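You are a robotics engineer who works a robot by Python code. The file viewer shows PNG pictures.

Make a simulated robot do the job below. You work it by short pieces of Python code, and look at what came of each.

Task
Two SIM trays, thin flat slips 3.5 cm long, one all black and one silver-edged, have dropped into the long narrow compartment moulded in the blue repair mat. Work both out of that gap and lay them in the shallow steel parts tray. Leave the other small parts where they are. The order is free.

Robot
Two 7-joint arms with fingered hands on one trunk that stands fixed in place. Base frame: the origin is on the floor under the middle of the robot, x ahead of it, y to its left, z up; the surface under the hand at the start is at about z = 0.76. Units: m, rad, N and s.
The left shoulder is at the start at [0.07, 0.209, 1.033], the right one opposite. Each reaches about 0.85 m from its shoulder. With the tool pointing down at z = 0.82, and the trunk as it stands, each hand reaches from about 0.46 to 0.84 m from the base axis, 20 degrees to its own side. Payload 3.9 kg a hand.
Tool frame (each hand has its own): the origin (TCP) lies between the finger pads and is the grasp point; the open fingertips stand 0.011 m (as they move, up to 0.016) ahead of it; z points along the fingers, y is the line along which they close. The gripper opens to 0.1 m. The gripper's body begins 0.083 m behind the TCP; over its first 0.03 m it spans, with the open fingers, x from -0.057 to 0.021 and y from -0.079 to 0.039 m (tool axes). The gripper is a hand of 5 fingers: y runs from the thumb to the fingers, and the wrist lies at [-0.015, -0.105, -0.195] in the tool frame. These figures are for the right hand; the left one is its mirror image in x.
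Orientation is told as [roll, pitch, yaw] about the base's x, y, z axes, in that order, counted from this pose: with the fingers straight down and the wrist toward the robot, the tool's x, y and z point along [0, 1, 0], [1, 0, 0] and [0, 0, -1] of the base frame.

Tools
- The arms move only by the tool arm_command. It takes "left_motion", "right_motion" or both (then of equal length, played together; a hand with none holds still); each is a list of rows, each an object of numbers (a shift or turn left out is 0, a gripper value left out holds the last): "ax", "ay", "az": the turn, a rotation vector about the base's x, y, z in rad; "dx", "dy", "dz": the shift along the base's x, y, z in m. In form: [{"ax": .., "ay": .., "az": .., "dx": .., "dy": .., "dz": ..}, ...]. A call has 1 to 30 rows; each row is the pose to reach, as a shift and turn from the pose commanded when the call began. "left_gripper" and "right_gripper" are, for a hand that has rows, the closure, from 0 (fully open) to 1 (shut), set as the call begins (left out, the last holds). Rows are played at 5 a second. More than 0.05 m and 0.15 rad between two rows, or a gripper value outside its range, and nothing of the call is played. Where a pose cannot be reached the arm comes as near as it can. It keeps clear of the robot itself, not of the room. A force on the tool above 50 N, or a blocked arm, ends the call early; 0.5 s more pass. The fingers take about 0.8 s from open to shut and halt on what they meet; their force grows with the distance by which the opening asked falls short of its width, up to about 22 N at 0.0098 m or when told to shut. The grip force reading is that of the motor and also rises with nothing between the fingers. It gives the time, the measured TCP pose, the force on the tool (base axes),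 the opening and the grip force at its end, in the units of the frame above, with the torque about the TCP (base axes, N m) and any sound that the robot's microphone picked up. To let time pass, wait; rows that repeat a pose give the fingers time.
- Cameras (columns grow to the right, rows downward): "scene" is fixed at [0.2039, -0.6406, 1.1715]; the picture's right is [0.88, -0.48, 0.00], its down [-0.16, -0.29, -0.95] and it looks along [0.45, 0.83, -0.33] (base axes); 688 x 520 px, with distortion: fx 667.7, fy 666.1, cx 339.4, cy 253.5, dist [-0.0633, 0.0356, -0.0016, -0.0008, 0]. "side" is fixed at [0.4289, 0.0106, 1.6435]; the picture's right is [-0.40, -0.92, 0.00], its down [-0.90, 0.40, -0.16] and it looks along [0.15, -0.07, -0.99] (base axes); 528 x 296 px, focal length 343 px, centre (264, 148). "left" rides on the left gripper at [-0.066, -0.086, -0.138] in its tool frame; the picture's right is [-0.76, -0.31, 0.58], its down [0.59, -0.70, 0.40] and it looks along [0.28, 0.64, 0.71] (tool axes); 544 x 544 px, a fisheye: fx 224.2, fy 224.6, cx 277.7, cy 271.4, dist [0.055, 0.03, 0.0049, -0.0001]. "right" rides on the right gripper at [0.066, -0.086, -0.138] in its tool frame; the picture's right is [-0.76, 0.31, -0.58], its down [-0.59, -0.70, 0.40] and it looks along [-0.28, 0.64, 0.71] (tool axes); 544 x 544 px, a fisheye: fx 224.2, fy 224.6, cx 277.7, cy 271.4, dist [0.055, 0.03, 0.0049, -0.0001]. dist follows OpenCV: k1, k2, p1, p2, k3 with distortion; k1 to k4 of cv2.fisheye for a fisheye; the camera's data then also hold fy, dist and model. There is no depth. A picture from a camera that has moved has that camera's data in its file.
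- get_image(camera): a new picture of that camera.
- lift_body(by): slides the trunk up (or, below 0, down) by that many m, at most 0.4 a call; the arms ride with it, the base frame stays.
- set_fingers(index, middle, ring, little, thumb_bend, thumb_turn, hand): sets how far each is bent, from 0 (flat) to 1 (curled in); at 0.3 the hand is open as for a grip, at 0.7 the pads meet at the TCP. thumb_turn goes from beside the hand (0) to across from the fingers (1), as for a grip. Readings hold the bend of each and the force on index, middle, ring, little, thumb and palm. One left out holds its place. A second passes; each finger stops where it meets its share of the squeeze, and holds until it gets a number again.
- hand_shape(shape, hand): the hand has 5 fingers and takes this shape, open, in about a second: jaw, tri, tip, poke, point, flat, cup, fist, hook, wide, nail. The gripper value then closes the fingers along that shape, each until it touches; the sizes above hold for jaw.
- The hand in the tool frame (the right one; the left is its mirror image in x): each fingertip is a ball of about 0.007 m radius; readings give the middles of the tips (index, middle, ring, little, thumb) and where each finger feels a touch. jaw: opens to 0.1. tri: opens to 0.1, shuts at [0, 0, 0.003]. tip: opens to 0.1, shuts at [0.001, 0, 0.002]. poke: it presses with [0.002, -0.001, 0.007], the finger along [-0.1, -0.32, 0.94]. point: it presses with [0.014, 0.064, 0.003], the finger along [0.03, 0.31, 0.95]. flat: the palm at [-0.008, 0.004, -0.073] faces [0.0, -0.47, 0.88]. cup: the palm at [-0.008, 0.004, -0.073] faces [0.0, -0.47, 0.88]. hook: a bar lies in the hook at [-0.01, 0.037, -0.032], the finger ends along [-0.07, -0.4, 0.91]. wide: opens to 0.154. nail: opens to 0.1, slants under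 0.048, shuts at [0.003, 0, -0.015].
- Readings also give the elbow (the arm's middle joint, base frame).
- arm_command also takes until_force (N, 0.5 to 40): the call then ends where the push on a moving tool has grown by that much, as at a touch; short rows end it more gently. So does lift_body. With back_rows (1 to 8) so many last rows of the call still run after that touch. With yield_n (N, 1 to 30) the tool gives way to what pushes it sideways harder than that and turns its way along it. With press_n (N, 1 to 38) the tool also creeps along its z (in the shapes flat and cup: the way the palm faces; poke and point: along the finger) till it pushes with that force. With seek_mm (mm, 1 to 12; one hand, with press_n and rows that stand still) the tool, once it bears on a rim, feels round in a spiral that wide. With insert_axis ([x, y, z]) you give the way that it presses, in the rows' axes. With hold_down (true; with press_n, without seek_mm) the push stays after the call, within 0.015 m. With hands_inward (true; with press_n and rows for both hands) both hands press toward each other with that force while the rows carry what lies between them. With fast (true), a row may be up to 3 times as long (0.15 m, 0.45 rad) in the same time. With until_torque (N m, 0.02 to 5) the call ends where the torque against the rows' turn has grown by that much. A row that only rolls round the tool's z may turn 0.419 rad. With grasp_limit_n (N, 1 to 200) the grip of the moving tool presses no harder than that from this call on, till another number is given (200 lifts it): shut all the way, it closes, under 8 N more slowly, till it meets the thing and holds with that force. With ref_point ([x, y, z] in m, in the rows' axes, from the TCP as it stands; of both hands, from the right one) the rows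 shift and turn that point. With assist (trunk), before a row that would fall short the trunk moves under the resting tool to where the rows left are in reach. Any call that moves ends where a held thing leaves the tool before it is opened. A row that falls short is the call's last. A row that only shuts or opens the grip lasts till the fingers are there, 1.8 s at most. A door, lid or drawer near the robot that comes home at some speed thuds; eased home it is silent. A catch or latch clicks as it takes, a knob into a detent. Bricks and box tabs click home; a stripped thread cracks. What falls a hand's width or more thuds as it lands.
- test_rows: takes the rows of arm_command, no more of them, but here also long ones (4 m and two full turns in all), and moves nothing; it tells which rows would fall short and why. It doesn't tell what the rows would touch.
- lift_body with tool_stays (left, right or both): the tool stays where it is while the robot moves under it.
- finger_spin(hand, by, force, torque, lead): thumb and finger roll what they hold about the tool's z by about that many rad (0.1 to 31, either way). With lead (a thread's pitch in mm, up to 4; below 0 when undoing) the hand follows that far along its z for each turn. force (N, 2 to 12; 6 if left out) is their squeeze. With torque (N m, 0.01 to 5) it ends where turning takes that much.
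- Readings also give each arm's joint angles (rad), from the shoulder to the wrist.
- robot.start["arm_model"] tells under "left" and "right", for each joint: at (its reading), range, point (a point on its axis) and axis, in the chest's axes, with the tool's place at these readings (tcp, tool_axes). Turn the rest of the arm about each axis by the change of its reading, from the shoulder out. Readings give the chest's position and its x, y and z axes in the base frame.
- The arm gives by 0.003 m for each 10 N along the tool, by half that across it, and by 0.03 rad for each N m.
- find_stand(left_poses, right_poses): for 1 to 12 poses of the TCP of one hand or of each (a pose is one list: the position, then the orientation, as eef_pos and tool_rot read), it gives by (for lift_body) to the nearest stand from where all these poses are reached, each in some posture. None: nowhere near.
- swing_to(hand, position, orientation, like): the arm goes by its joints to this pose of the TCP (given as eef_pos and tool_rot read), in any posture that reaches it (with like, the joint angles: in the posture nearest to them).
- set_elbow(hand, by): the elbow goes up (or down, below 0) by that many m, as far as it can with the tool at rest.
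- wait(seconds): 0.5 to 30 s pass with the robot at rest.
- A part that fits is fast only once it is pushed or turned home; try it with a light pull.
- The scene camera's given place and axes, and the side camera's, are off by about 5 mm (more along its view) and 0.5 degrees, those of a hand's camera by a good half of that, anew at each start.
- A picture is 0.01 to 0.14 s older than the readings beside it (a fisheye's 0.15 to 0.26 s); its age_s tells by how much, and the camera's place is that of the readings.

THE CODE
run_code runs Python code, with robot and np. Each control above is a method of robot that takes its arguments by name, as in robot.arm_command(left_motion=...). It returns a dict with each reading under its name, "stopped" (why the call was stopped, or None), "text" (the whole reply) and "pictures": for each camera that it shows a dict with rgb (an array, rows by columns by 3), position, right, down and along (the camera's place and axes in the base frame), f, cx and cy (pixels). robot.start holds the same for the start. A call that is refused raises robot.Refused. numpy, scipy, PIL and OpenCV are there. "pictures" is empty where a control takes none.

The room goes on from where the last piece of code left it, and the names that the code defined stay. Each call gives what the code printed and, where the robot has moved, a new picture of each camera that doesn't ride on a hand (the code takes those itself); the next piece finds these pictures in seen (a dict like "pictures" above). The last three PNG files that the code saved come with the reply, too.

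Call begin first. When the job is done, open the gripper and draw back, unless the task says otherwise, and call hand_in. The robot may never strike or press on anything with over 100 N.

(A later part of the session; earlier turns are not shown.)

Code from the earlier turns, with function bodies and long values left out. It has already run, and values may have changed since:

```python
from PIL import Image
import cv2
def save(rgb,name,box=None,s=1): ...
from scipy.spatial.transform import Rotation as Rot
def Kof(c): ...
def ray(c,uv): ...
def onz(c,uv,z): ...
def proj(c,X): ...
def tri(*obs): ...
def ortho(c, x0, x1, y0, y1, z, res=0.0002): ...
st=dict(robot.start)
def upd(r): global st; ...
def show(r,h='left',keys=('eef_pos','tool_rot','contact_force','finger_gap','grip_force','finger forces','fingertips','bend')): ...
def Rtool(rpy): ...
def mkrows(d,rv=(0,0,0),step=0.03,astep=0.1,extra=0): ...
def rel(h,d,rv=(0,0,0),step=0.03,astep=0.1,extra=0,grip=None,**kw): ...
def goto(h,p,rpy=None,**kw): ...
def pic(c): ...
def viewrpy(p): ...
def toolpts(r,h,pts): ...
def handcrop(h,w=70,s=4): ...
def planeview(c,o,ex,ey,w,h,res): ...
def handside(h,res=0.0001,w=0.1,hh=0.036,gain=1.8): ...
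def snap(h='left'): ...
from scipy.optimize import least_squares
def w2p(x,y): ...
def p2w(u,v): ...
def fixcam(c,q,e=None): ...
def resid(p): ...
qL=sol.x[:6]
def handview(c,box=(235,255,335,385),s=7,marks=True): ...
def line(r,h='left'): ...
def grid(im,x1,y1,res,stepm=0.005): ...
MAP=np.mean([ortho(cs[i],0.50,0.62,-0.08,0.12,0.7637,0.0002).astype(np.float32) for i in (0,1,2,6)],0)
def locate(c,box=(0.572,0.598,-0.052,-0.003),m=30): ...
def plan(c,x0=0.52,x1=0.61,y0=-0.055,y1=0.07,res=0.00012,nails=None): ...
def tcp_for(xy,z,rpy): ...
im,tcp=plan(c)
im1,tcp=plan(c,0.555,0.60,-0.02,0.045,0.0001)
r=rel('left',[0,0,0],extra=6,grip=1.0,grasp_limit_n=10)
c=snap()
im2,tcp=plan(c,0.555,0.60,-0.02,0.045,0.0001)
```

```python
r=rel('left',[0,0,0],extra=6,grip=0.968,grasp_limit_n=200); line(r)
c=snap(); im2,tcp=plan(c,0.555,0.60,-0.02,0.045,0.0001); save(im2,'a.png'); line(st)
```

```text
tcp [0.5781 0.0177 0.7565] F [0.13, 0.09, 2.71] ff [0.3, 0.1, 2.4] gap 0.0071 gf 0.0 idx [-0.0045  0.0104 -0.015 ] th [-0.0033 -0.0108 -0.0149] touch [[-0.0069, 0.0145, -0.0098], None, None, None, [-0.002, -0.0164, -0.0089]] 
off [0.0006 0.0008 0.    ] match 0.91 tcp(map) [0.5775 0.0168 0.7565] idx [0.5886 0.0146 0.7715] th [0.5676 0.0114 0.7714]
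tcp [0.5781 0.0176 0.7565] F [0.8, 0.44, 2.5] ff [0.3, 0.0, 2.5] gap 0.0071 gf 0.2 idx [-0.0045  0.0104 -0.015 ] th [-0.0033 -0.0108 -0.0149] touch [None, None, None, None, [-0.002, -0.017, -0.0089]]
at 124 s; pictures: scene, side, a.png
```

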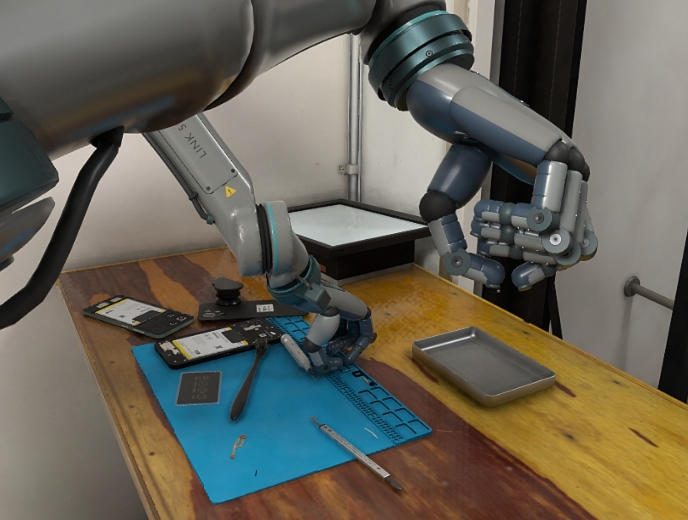

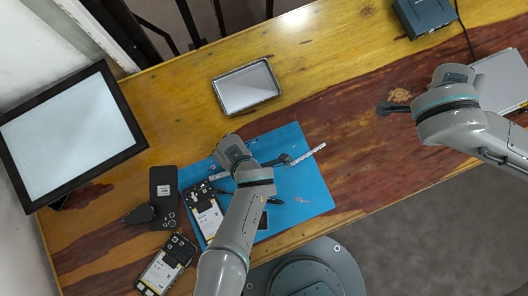

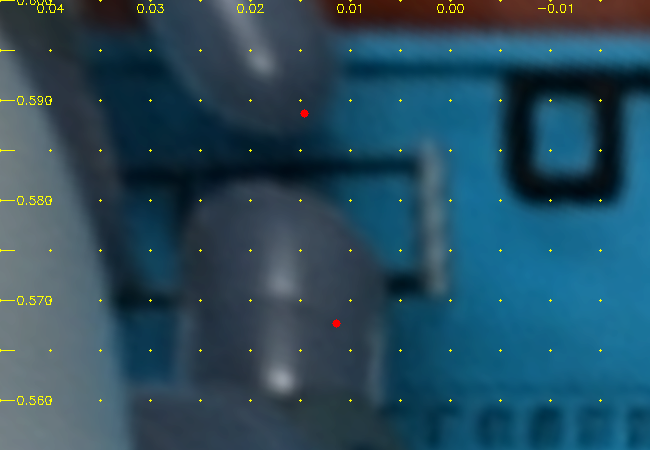

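```python
r=rel('left',[0,0,0.004],step=0.002,extra=1); line(r)
r=rel('left',[0,0,0.02],step=0.008,grip=0.88); line(r)
r=goto('left',[0.60,0.09,0.82],[0,0,0])
c=snap(); im,tcp=plan(c,0.515,0.605,-0.055,0.10,0.00012); save(im,'a.png')
r=goto('left',[0.56,0.25,0.97],[0,0,0]); line(r)
print(robot.find_stand(right_poses=[[0.575,0.02,0.756,0,0,1.35],[0.575,0.02,0.85,0,0,1.35],[0.73,-0.05,0.77,0,0,1.35]])['text'])
```

```text
tcp [0.5795 0.018  0.7585] F [0.1, 0.3, 0.4] ff [0.1, 0.1, 0.0] gap 0.0073 gf 0.0 idx [-0.0045  0.0104 -0.015 ] th [-0.0031 -0.0122 -0.0145] touch None 
tcp [0.5779 0.017  0.7783] F [0.4, -0.6, 0.3] ff [0.0, 0.1, 0.0] gap 0.012 gf 0.1 idx [-0.0035  0.0144 -0.0151] th [-0.0029 -0.0144 -0.0148] touch None 
off [-0.0004  0.      0.    ] match 0.95 tcp(map) [0.6    0.092  0.8207] idx [0.6144 0.0885 0.8358] th [0.5856 0.089  0.8355]
tcp [0.5618 0.249  0.9713] F [-0.6, 0.2, 0.6] ff [0.0, 0.1, 0.1] gap 0.012 gf 0.1 idx [-0.0035  0.0144 -0.0151] th [-0.0029 -0.0144 -0.0148] touch None 
by: None
at 130 s; pictures: scene, side, a.png
```

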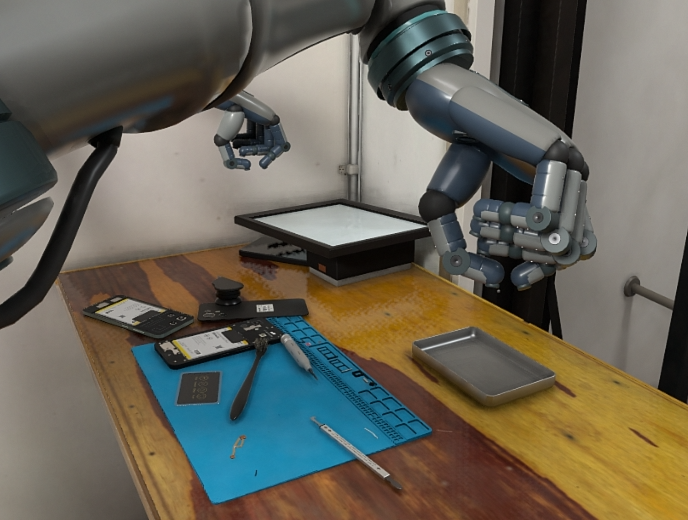

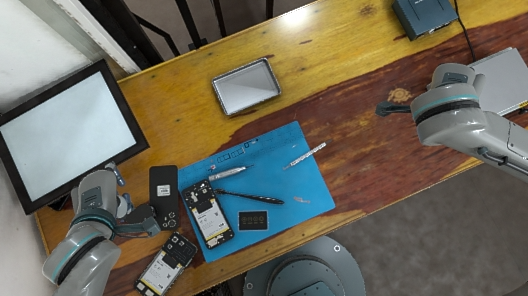

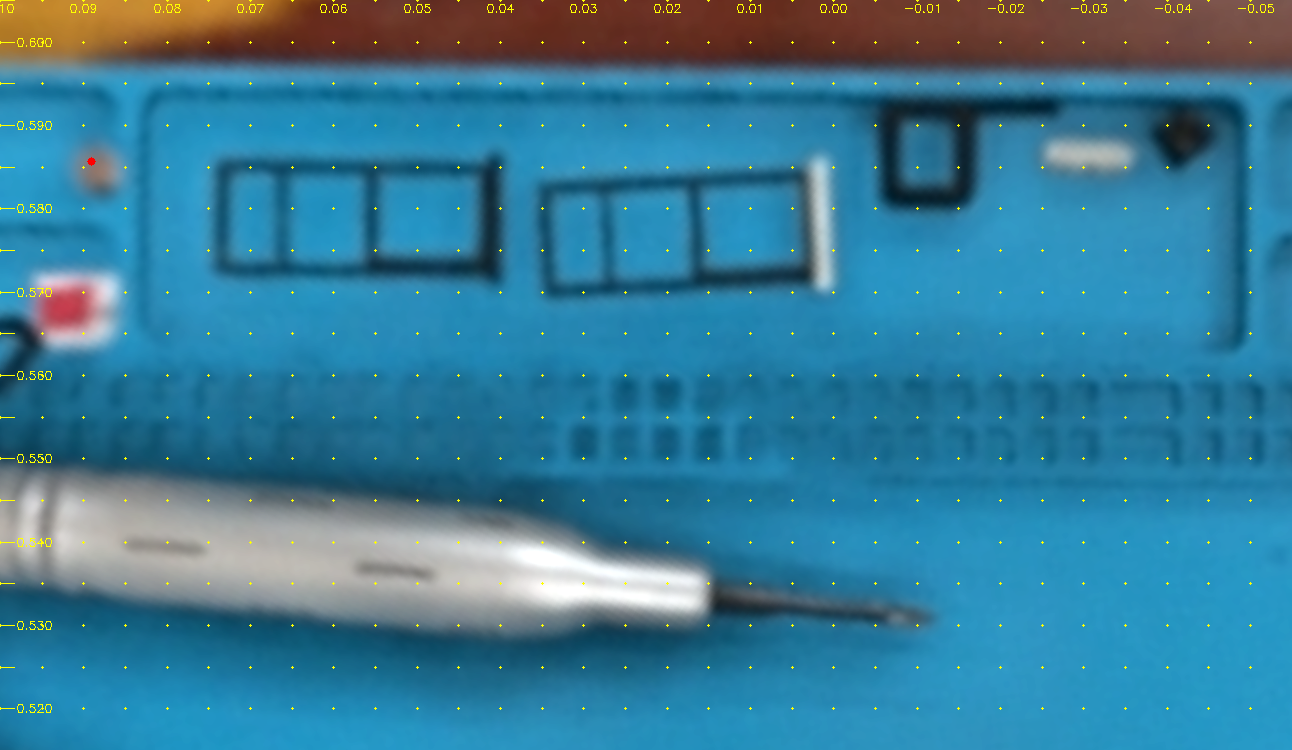

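```python
for ps in ([0.575,0.02,0.756,0,0,1.35],[0.575,0.06,0.756,0,0,1.35],[0.575,0.06,0.756,0,0,1.57],[0.575,0.02,0.85,0,0,1.35],[0.73,-0.05,0.77,0,0,1.35],[0.72,-0.07,0.76,0,0,0.8],[0.72,-0.07,0.76,0,0,0.4],[0.72,-0.07,0.76,0,0,0.]):
    print(ps,robot.find_stand(right_poses=[ps])['text'])
```

```text
[0.575, 0.02, 0.756, 0, 0, 1.35] by: -0.1
[0.575, 0.06, 0.756, 0, 0, 1.35] by: -0.1
[0.575, 0.06, 0.756, 0, 0, 1.57] by: -0.1
[0.575, 0.02, 0.85, 0, 0, 1.35] by: 0.0
[0.73, -0.05, 0.77, 0, 0, 1.35] by: None
[0.72, -0.07, 0.76, 0, 0, 0.8] by: 0.0
[0.72, -0.07, 0.76, 0, 0, 0.4] by: 0.0
[0.72, -0.07, 0.76, 0, 0, 0.0] by: 0.0
at 130 s; pictures: scene, side
```

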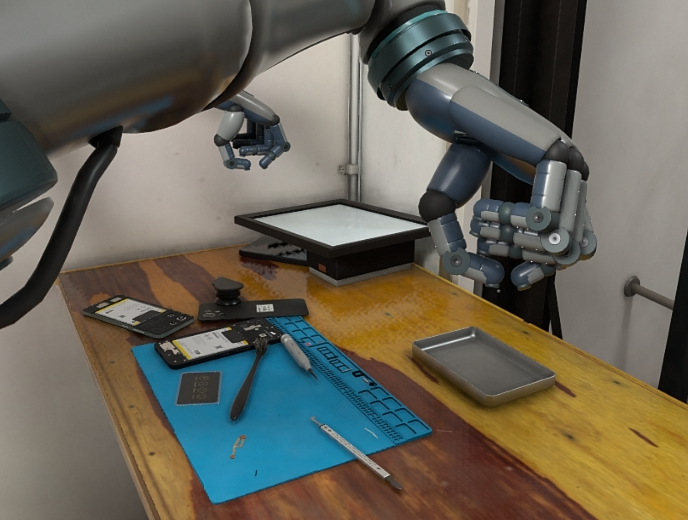

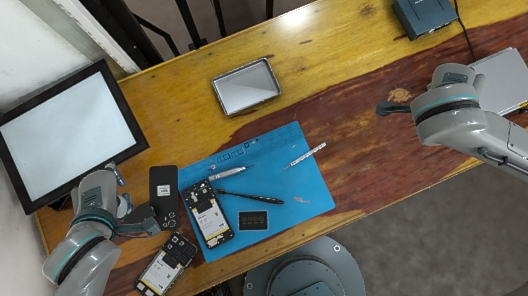

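```python
try:
    r=upd(robot.swing_to(hand='right',position=[0.56,-0.16,1.02],orientation=[0,0,0.9],like=[2.2,0.55,0.8,1.5,-0.7,-0.8,0.0])); show(r,'right',('eef_pos','tool_rot','joint angles','elbow'))
    r=upd(robot.lift_body(by=-0.1,tool_stays='left')); show(r,'right',('eef_pos','tool_rot','joint angles','elbow')); show(r,'left',('eef_pos','tool_rot','joint angles','elbow')); print(r['chest position'])
except robot.Refused as e: print(e)
```

```text
t 132.4 stopped None
   right eef_pos [0.5603, -0.159, 1.0211]
   right tool_rot [0.0, 0.003, 0.9]
   right joint angles [2.536, 0.827, 0.805, 1.618, -0.412, -1.157, -0.11]
   right elbow [0.207, -0.4057, 1.1945]
t 134.4 stopped None
   right eef_pos [0.5605, -0.1594, 0.9208]
   right tool_rot [0.0, 0.001, 0.9]
   right joint angles [2.546, 0.82, 0.787, 1.621, -0.403, -1.147, -0.119]
   right elbow [0.205, -0.406, 1.0961]
t 134.4 stopped None
   left eef_pos [0.5616, 0.249, 0.9701]
   left tool_rot [0.003, 0.003, -0.006]
   left joint angles [2.93, 0.719, 0.456, 1.719, -0.73, -1.154, 0.845]
   left elbow [0.1435, 0.3902, 1.1483]
[-0.0011, -0.0, 0.9332]
at 134 s; pictures: scene, side
```

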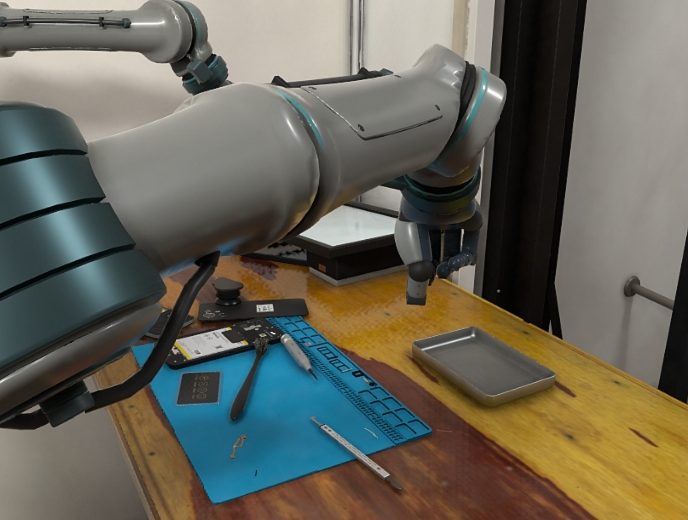

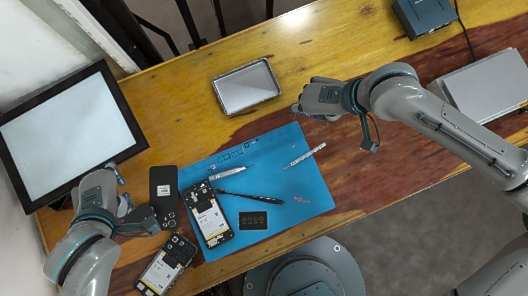

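```python
def test(h,p,o):
    d=np.array(p)-np.array(st[h+'_eef_pos']); rv=(Rot.from_euler('xyz',o)*Rot.from_euler('xyz',st[h+'_tool_rot']).inv()).as_rotvec()
    return robot.test_rows(**{h+'_motion':mkrows(d,rv)})['text'].split('\n')[0]
r=rel('right',[0,0,0],grip=0.70,extra=1,grasp_limit_n=200)
rviews=[]
for p,o in [([0.62,-0.06,0.84],[0,0,0.0]),([0.62,-0.03,0.82],[0,0,0.5]),([0.62,0.0,0.82],[0,0,1.0]),([0.62,0.04,0.82],[0,0,1.35]),([0.61,0.06,0.87],[0,0,1.35]),([0.60,0.0,0.81],[0,0,1.35])]:
    t=test('right',p,o)
    if 'would fall short' in t: print('skip',p,o,t); continue
    r=goto('right',p,o); print(r['stopped'],r['right_eef_pos'],r['right_tool_rot'],r['right_joint angles'],r['right_elbow'])
    rviews.append(snap('right'))
os_=[ortho(v,0.51,0.61,-0.06,0.12,0.7637,0.0003) for v in rviews]
if len(os_)%2: os_.append(os_[0]*0)
save(np.vstack([np.hstack(os_[i:i+2]) for i in range(0,len(os_),2)]),'a.png')
save(rviews[-1]['rgb'],'b.png',None,2)
print(test('right',[0.575,0.02,0.756],[0,0,1.35]),test('right',[0.575,0.06,0.756],[0,0,1.45]))
```

```text
None [0.6196, -0.0611, 0.8403] [-0.002, 0.003, 0.003] [2.641, 0.017, 0.386, 1.62, -0.597, -0.62, 0.986] [0.2344, -0.2049, 1.1714]
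None [0.6223, -0.0296, 0.8188] [-0.007, -0.002, 0.501] [2.426, 0.286, 0.628, 1.566, -0.703, -0.609, 0.456] [0.2747, -0.2773, 1.1291]
None [0.6184, 0.0012, 0.8198] [-0.001, 0.001, 0.999] [2.135, 0.417, 0.974, 1.37, -0.532, -0.885, -0.141] [0.3101, -0.3046, 1.0611]
None [0.62, 0.0392, 0.8188] [0.001, -0.001, 1.355] [1.937, 0.298, 1.19, 1.091, -0.372, -1.187, -0.459] [0.3384, -0.2671, 1.0236]
None [0.6095, 0.059, 0.871] [-0.001, 0.001, 1.349] [2.023, 0.244, 1.203, 1.052, -0.311, -1.26, -0.375] [0.334, -0.2535, 1.048]
None [0.5996, 0.0008, 0.8102] [-0.001, -0.002, 1.349] [1.977, 0.454, 1.159, 1.286, -0.412, -1.129, -0.468] [0.3241, -0.3082, 1.0267]
every row is in reach every row is in reach
at 147 s; pictures: scene, side, a.png, b.png
```

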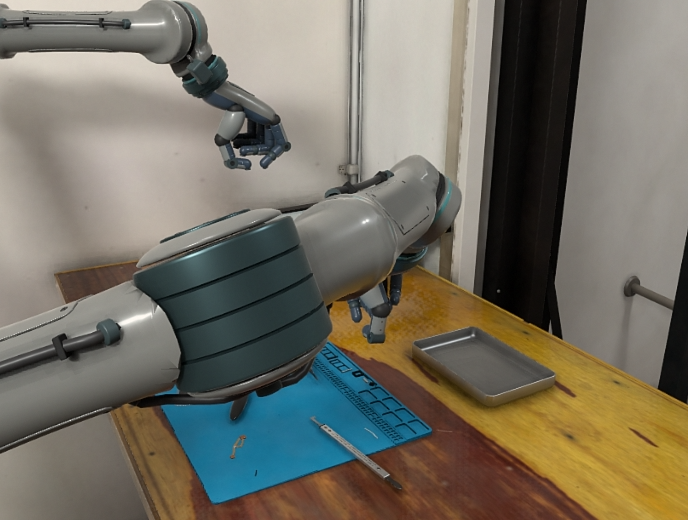

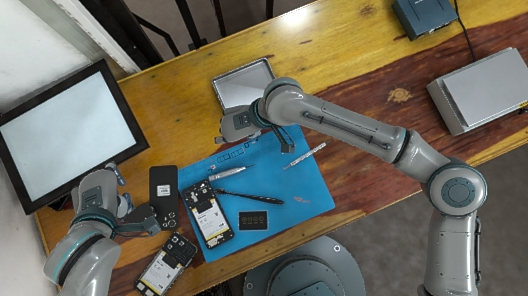

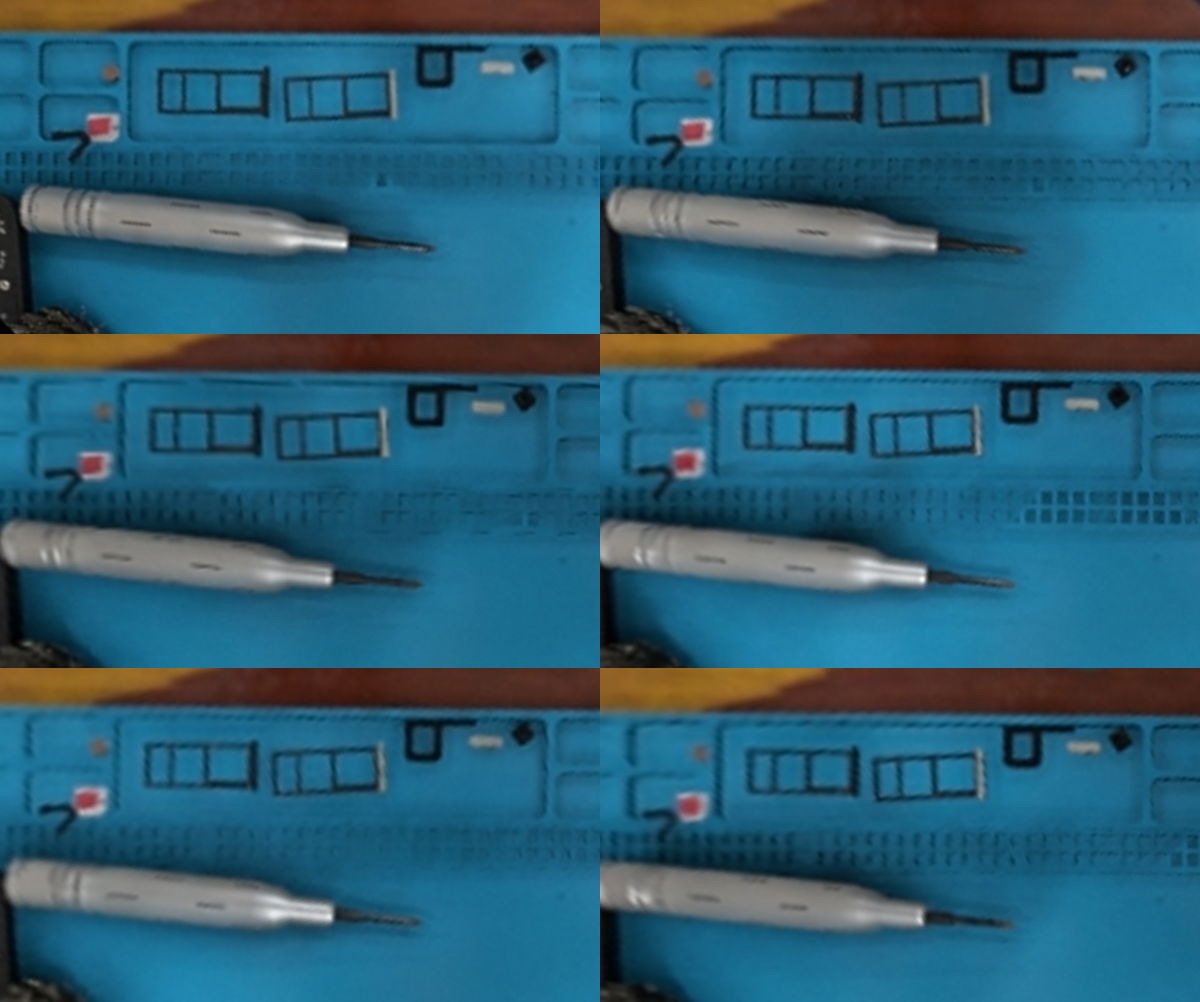

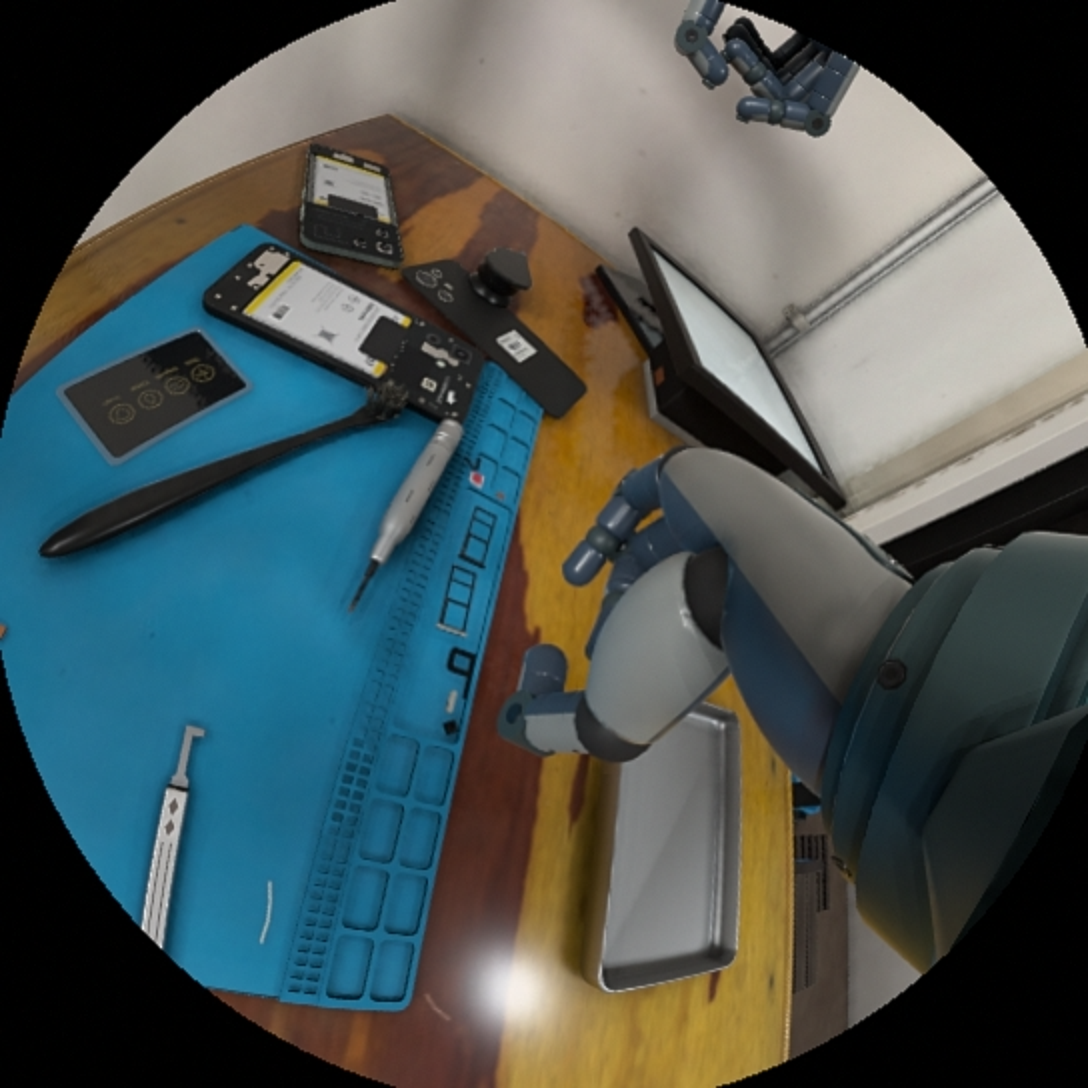

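```python
gray=lambda a:(lambda b:b-cv2.GaussianBlur(b,(0,0),15))(cv2.cvtColor(a.astype(np.float32),cv2.COLOR_RGB2GRAY))
GM=gray(MAP); robs=[]
for i,v in enumerate(rviews):
    o=gray(ortho(v,0.50,0.62,-0.08,0.12,0.7637,0.0002))
    for (x,y) in [(0.579,0.071),(0.579,0.055),(0.579,0.046),(0.587,-0.011),(0.587,-0.03),(0.587,-0.041),(0.569,0.091),(0.584,0.088)]:
        u,vv=int((0.12-y)/0.0002),int((0.62-x)/0.0002);w=40;m=35
        M=cv2.matchTemplate(o[vv-w-m:vv+w+m+1,u-w-m:u+w+m+1],GM[vv-w:vv+w+1,u-w:u+w+1],cv2.TM_CCOEFF_NORMED)
        _,mx,_,loc=cv2.minMaxLoc(M)
        if mx>0.7 and 0<loc[0]<2*m and 0<loc[1]<2*m:
            X=np.array([0.62-vv*0.0002,0.12-u*0.0002,0.7637]); robs.append((i,X,proj(v,X+[-(loc[1]-m)*0.0002,-(loc[0]-m)*0.0002,0])[0]))
print(len(robs))
def resid2(p):
    q=p[:6];b=p[6:9];E=p[9:].reshape(-1,6)
    c2=[fixcam(c_,q,E[i]+np.r_[b,0,0,0]) for i,c_ in enumerate(rviews)]
    return np.r_[np.concatenate([(proj(c2[i],X)[0]-uv)/0.35 for i,X,uv in robs]),q[:3]/0.003,q[3:]/0.005,b/0.001,(E[:,:3]/0.0005).ravel(),(E[:,3:]/0.002).ravel()]
s2=least_squares(resid2,np.zeros(9+6*len(rviews)),loss='soft_l1',x_scale=0.001); qR=s2.x[:6]; print(qR,s2.x[6:9]); print(s2.x[9:].reshape(-1,6),np.std(s2.fun[:2*len(robs)])*0.35)
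Q={'left':qL,'right':qR}
def handview(c,h='right',box=(235,255,335,385),s=7):
    im=Image.fromarray(c['rgb']).crop(box); im=np.array(im.resize((im.width*s,im.height*s),Image.BICUBIC)); im=np.clip(im*1.4,0,255).astype(np.uint8)
    cc=fixcam(c,Q[h]); W=c['tcp']+c['tips'][[0,4]]@Rtool(c['rpy']).T
    for w in W:
        u=(proj(cc,w)[0]-box[:2]+0.5)*s; cv2.circle(im,tuple(int(a) for a in u),4,(255,0,0),-1)
    return im
# bare mat around (0.475,-0.02)
r=goto('right',[0.49,-0.015,0.80],[0,0,1.40],grip=0.71)
r=goto('right',[0.49,-0.015,0.775],[0,0,1.40],step=0.01,extra=1); line(r,'right')
c=snap('right'); save(c['rgb'],'a.png',(150,180,400,450),4)
```

```text
43
[ 0.0011 -0.0005 -0.0082  0.0011  0.0004 -0.0013] [-0.0008 -0.0023  0.0003]
[[-0.0001  0.     -0.0002 -0.0001  0.0005 -0.0001]
 [ 0.0004 -0.0004  0.0001 -0.001  -0.0013 -0.0006]
 [-0.0001  0.0001  0.0001  0.0003  0.0001  0.0006]
 [-0.0009 -0.0001 -0.0001 -0.0007  0.0021  0.0006]
 [-0.0002  0.0007  0.      0.0029  0.0006  0.0008]
 [ 0.0004 -0.0007  0.0002 -0.001  -0.0013 -0.0011]] 0.1503857289754585
tcp [ 0.4904 -0.0148  0.7746] F [0.1, 0.7, 0.8] ff [0.0, 0.1, 0.0] gap 0.0294 gf 0.1 idx [ 0.002   0.0225 -0.0144] th [ 0.0018 -0.0228 -0.0148] touch None
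at 149 s; pictures: scene, side, a.png
```

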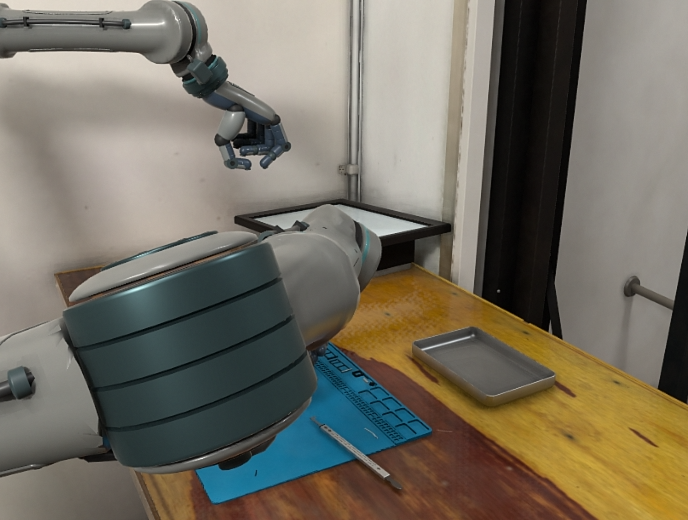

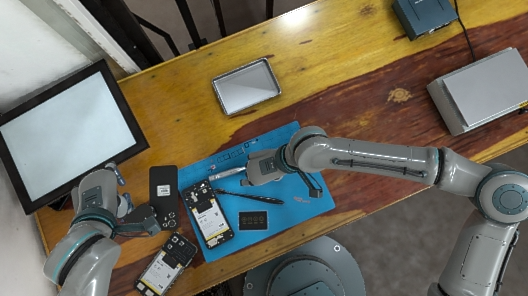

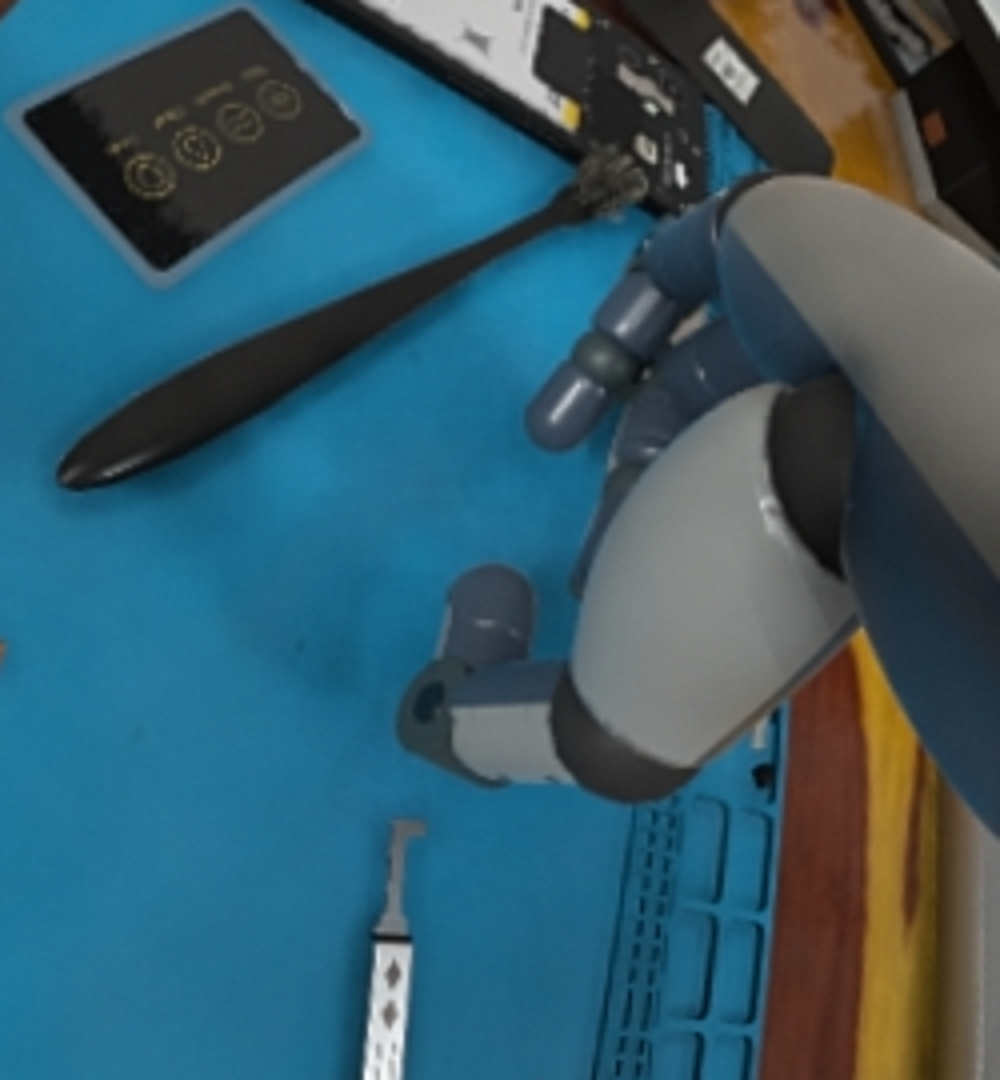

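```python
r=rel('right',[-0.004,0.010,-0.012],step=0.006,extra=1); line(r,'right')
c=snap('right'); save(handview(c,'right',(235,255,335,385)),'a.png')
for i in range(20):
    r=rel('right',[0,0,-0.0008],extra=2)
    if i>2: line(r,'right')
    if sum(r['right_finger forces'])>5 or r['right_mean force'][2]>5: break
```

```text
tcp [ 0.4852 -0.0041  0.7624] F [1.5, -0.4, -0.5] ff [0.0, 0.0, 0.0] gap 0.0294 gf 0.0 idx [ 0.002   0.0225 -0.0144] th [ 0.0018 -0.0228 -0.0148] touch None 
tcp [ 0.4858 -0.0038  0.7591] F [0.08, 0.01, 0.21] ff [0.0, 0.0, 0.0] gap 0.0294 gf 0.1 idx [ 0.002   0.0225 -0.0144] th [ 0.0018 -0.0228 -0.0148] touch None 
tcp [ 0.4862 -0.0043  0.7589] F [0.05, 0.17, 0.0] ff [0.0, 0.1, 0.0] gap 0.0294 gf 0.1 idx [ 0.002   0.0225 -0.0144] th [ 0.0018 -0.0228 -0.0148] touch None 
tcp [ 0.4866 -0.0042  0.7578] F [0.17, 0.16, 0.16] ff [0.0, 0.0, 0.0] gap 0.0294 gf 0.2 idx [ 0.002   0.0225 -0.0144] th [ 0.0018 -0.0228 -0.0148] touch None 
tcp [ 0.486  -0.003   0.7572] F [-0.09, 0.3, 0.12] ff [0.1, 0.0, 0.0] gap 0.0294 gf 0.1 idx [ 0.002   0.0225 -0.0144] th [ 0.0018 -0.0228 -0.0148] touch None 
tcp [ 0.4854 -0.0032  0.7565] F [0.13, -0.02, 0.31] ff [0.2, 0.0, 0.1] gap 0.0296 gf 0.0 idx [ 0.002   0.0225 -0.0144] th [ 0.0018 -0.0228 -0.0148] touch None 
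tcp [ 0.4855 -0.003   0.7562] F [-0.04, 0.16, 1.89] ff [2.3, 0.0, 0.0] gap 0.0296 gf 0.1 idx [ 0.002   0.0225 -0.0144] th [ 0.0018 -0.0228 -0.0148] touch [[0.0057, 0.0213, -0.0052], None, None, None, None] 
tcp [ 0.4859 -0.0028  0.7564] F [-0.84, 0.63, 3.9] ff [3.7, 0.1, 0.1] gap 0.0286 gf 0.1 idx [ 0.0032  0.0229 -0.0141] th [ 0.0018 -0.0228 -0.0148] touch [[0.0048, 0.021, -0.0051], None, None, None, None] 
tcp [ 0.4856 -0.0031  0.756 ] F [-0.97, 1.87, 4.69] ff [4.8, 0.1, 0.1] gap 0.0296 gf 0.2 idx [ 0.0023  0.0222 -0.014 ] th [ 0.0018 -0.0228 -0.0148] touch [[0.0044, 0.0219, -0.0064], None, None, None, None]
at 159 s; pictures: scene, side, a.png
```

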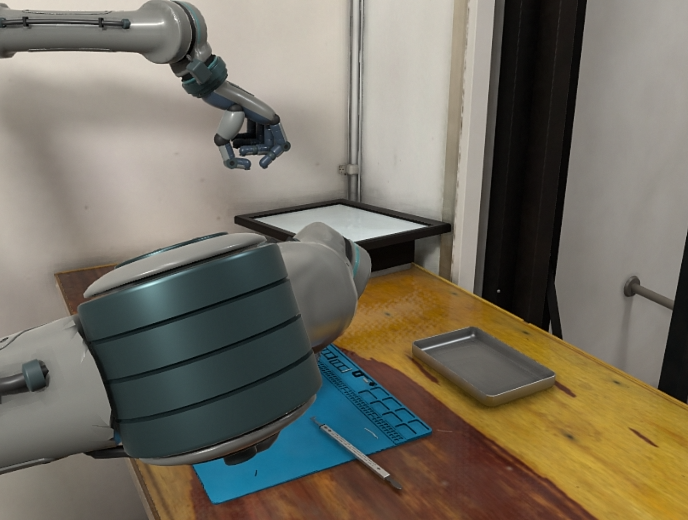

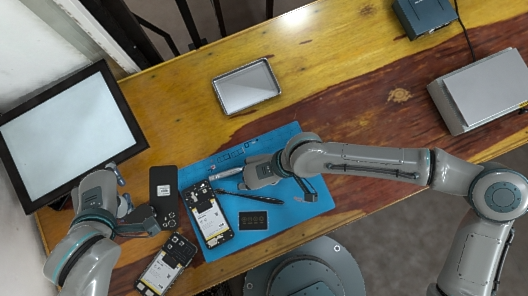

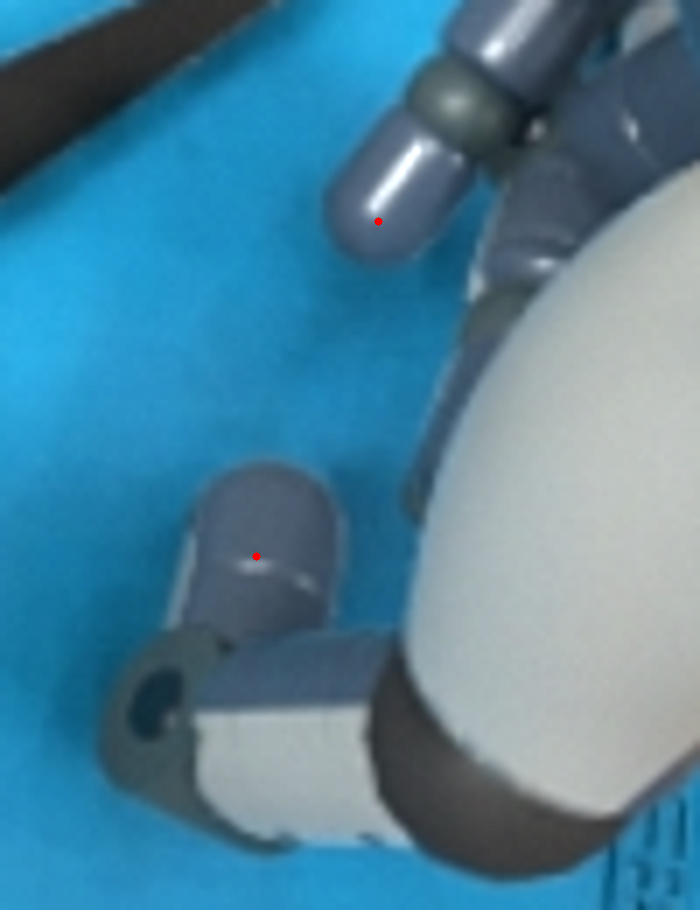

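```python
ctip=c
tipobs=[(np.array([0.0025,0.0225,-0.0142]),np.array([235+383/7-0.5,255+210/7-0.5])),(np.array([0.0018,-0.0226,-0.0148]),np.array([235+268/7-0.5,255+537/7-0.5]))]
def resid3(p):
    cc=fixcam(ctip,p[:6]); Rm=Rtool(ctip['rpy'])
    r0=resid2(p); n=2*len(robs); r0[n+6:n+9]*=0.5
    return np.r_[r0,np.concatenate([(proj(cc,ctip['tcp']+Rm@t)[0]-uv)/0.4 for t,uv in tipobs])]
s3=least_squares(resid3,s2.x,x_scale=0.001); qR=s3.x[:6]; Q['right']=qR; print(qR,s3.x[6:9],s3.fun[-4:]*0.4,np.std(s3.fun[:2*len(robs)])*0.35)
def orient(yaw,tilt):  # tilt>0 raises the index side
    return (Rot.from_euler('z',yaw)*Rot.from_euler('y',-tilt)).as_euler('xyz')
r=rel('right',[0,0,0.005],extra=1)
ax=Rtool(st['right_tool_rot'])[:,0]
r=rel('right',[0,0,0],-0.05*ax,extra=2); print(r['right_tool_rot'],orient(1.4,0.05))
for i in range(20):
    r=rel('right',[0,0,-0.0007],extra=2)
    if i>1: line(r,'right')
    if sum(r['right_finger forces'])>5 or r['right_mean force'][2]>5: break
```

```text
[-0.0001  0.0017 -0.0071  0.0044  0.0012  0.0003] [-0.0008 -0.0018  0.0023] [ 0.0514 -0.4529 -0.0632  0.7198] 0.15681238392103142
[0.004, -0.045, 1.396] [ 0.   -0.05  1.4 ]
tcp [ 0.4863 -0.0044  0.756 ] F [-0.08, -0.29, 0.02] ff [0.0, 0.0, 0.1] gap 0.0286 gf 0.0 idx [ 0.0021  0.0221 -0.014 ] th [ 0.0018 -0.0228 -0.0148] touch None 
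tcp [ 0.4848 -0.0042  0.756 ] F [0.29, 0.16, 0.23] ff [0.1, 0.1, 0.1] gap 0.0291 gf 0.0 idx [ 0.0021  0.0221 -0.014 ] th [ 0.0018 -0.0228 -0.0148] touch None 
tcp [ 0.4848 -0.0042  0.7556] F [0.1, -0.52, 1.99] ff [0.0, 0.0, 1.7] gap 0.0298 gf 0.1 idx [ 0.0021  0.0221 -0.014 ] th [ 0.0014 -0.0226 -0.016 ] touch [None, None, None, None, [-0.003, -0.0233, -0.0072]] 
tcp [ 0.4847 -0.0042  0.7555] F [-0.21, 0.05, 1.99] ff [0.0, 0.0, 2.7] gap 0.0297 gf 0.1 idx [ 0.0021  0.0221 -0.014 ] th [ 0.0021 -0.0221 -0.0146] touch [None, None, None, None, [-0.0026, -0.024, -0.0074]] 
tcp [ 0.485  -0.0044  0.7557] F [0.66, -0.44, 4.03] ff [0.0, 0.0, 4.3] gap 0.0291 gf 0.1 idx [ 0.0021  0.0221 -0.014 ] th [ 0.0021 -0.0221 -0.0146] touch [None, None, None, None, [-0.0019, -0.024, -0.007]] 
tcp [ 0.485  -0.0044  0.7557] F [-0.06, -0.43, 4.42] ff [0.1, 0.1, 4.2] gap 0.0291 gf 0.1 idx [ 0.0021  0.0221 -0.014 ] th [ 0.0021 -0.0221 -0.0146] touch [None, None, None, None, [-0.0022, -0.0235, -0.0069]] 
tcp [ 0.4856 -0.0036  0.7554] F [0.61, -0.74, 5.7] ff [0.0, 0.0, 5.6] gap 0.029 gf 0.1 idx [ 0.0021  0.0221 -0.014 ] th [ 0.0021 -0.0221 -0.0146] touch [None, None, None, None, [-0.0008, -0.0238, -0.007]]
at 167 s; pictures: scene, side
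```

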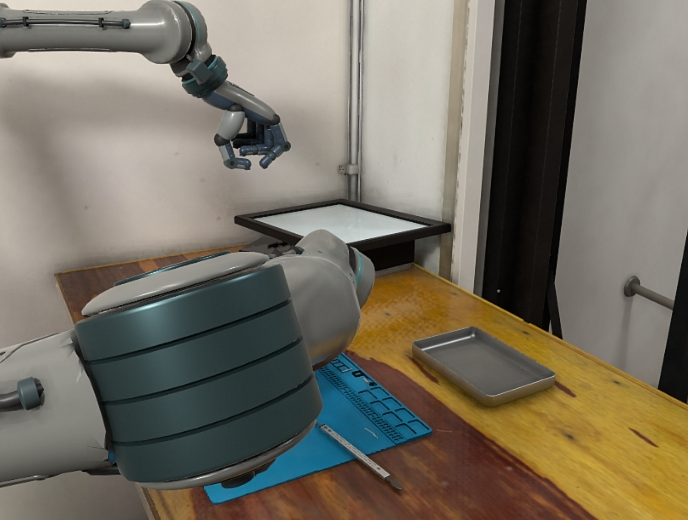

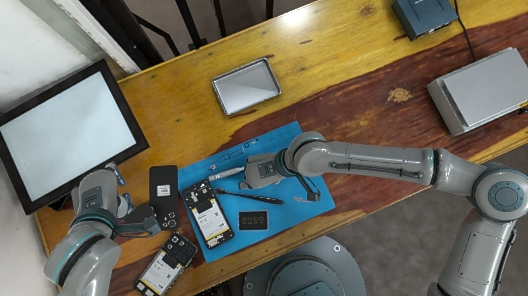

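```python
r=rel('right',[0,0,0.005],extra=1)
r=rel('right',[0,0,0],0.025*ax,extra=2); print(r['right_tool_rot'])
for i in range(20):
    r=rel('right',[0,0,-0.0006],extra=2)
    if i>1: line(r,'right')
    if sum(r['right_finger forces'])>4 or r['right_mean force'][2]>4: break
print(r['right_tool_rot'])
r=rel('right',[0,0,0.005],extra=1)
r=rel('right',[0,0,0.03],step=0.015)
```

```text
[0.002, -0.026, 1.396]
tcp [ 0.4859 -0.0026  0.7577] F [-0.01, 0.36, 0.15] ff [0.0, 0.1, 0.0] gap 0.029 gf 0.1 idx [ 0.0021  0.0221 -0.014 ] th [ 0.0016 -0.0225 -0.0154] touch None 
tcp [ 0.4869 -0.0033  0.7558] F [0.4, 0.04, 0.75] ff [1.5, 0.0, 0.1] gap 0.029 gf 0.0 idx [ 0.0021  0.0221 -0.014 ] th [ 0.0016 -0.0225 -0.0154] touch [[0.005, 0.0207, -0.0061], None, None, None, None] 
tcp [ 0.487  -0.0033  0.7557] F [0.43, -0.47, 1.93] ff [2.2, 0.0, 0.0] gap 0.029 gf 0.1 idx [ 0.003   0.0221 -0.0143] th [ 0.0016 -0.0225 -0.0154] touch [[0.0062, 0.0215, -0.0049], None, None, None, None] 
tcp [ 0.4868 -0.0031  0.7558] F [0.36, -0.65, 3.6] ff [4.0, 0.1, 0.0] gap 0.0288 gf 0.0 idx [ 0.0024  0.0205 -0.0138] th [ 0.0016 -0.0225 -0.0154] touch [[0.0057, 0.0213, -0.0059], None, None, None, None] 
[0.0, -0.026, 1.397]
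at 174 s; pictures: scene, side
```

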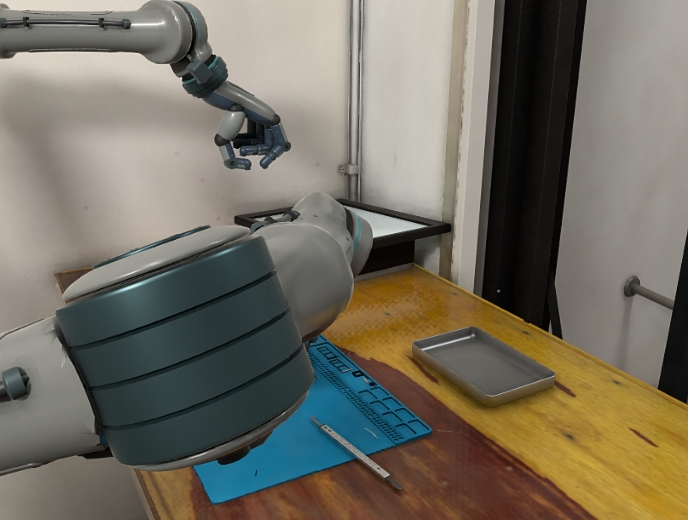

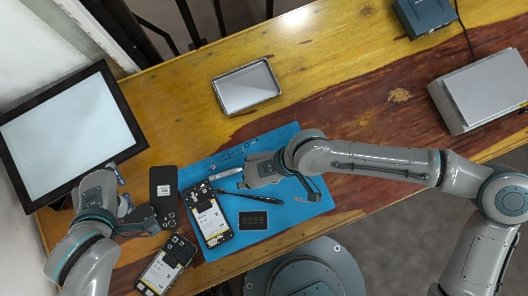

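```python
def rplan(c,x0=0.55,x1=0.60,y0=-0.05,y1=0.09,res=0.00011,z=0.7637):
    cc=fixcam(c,qR,np.r_[0,0,s3.x[8]*0.0,0,0,0])
    im=np.clip(ortho(cc,x0,x1,y0,y1,z,res)*1.4,0,255).astype(np.uint8); im=grid(im,x1,y1,res)
    Rm=Rtool(c['rpy']); ti,tt=c['tips'][0],c['tips'][4]
    pts=[ti+[0.002,-0.002,0.0085],tt+[0,0.004,0.008],tt+[-0.004,-0.001,0.008]]
    W=c['tcp']+np.array(pts)@Rm.T
    for w in W: cv2.circle(im,(int((y1-w[1])/res),int((x1-w[0])/res)),4,(255,0,0),-1)
    print('tcp',c['tcp'],c['rpy'],'idx nail',W[0],'thumb front',W[1],'thumb corner',W[2])
    return im
O1=orient(1.45,0.03)
r=goto('right',[0.578,0.0157,0.80],O1,grip=0.66)
r=rel('right',[0,0,0],grip=0.692,extra=1)
r=goto('right',[0.578,0.0157,0.772],O1,step=0.01,extra=1); line(r,'right')
c=snap('right'); a=rplan(c)
r=goto('right',[0.578,0.0157,0.763],O1,step=0.004,extra=1); line(r,'right')
c=snap('right'); b=rplan(c); save(np.vstack([a,b]),'a.png')
```

```text
tcp [0.5785 0.0158 0.7713] F [-0.2, -0.3, 0.4] ff [0.0, 0.0, 0.1] gap 0.0319 gf 0.1 idx [ 0.0024  0.0229 -0.0145] th [ 0.0023 -0.0242 -0.0152] touch None 
tcp [0.5785 0.0159 0.7715] [-0.001 -0.027  1.454] idx nail [0.5765 0.037  0.7781] thumb front [ 0.5738 -0.0041  0.7781] thumb corner [ 0.5772 -0.0095  0.778 ]
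tcp [0.5783 0.0155 0.7638] F [0.4, -0.5, 0.5] ff [0.0, 0.1, 0.0] gap 0.0319 gf 0.0 idx [ 0.0024  0.0229 -0.0145] th [ 0.0023 -0.0242 -0.0152] touch None 
tcp [0.5782 0.0155 0.7639] [-0.002 -0.027  1.444] idx nail [0.5764 0.0366 0.7705] thumb front [ 0.5733 -0.0044  0.7705] thumb corner [ 0.5767 -0.0099  0.7704]
at 180 s; pictures: scene, side, a.png
```

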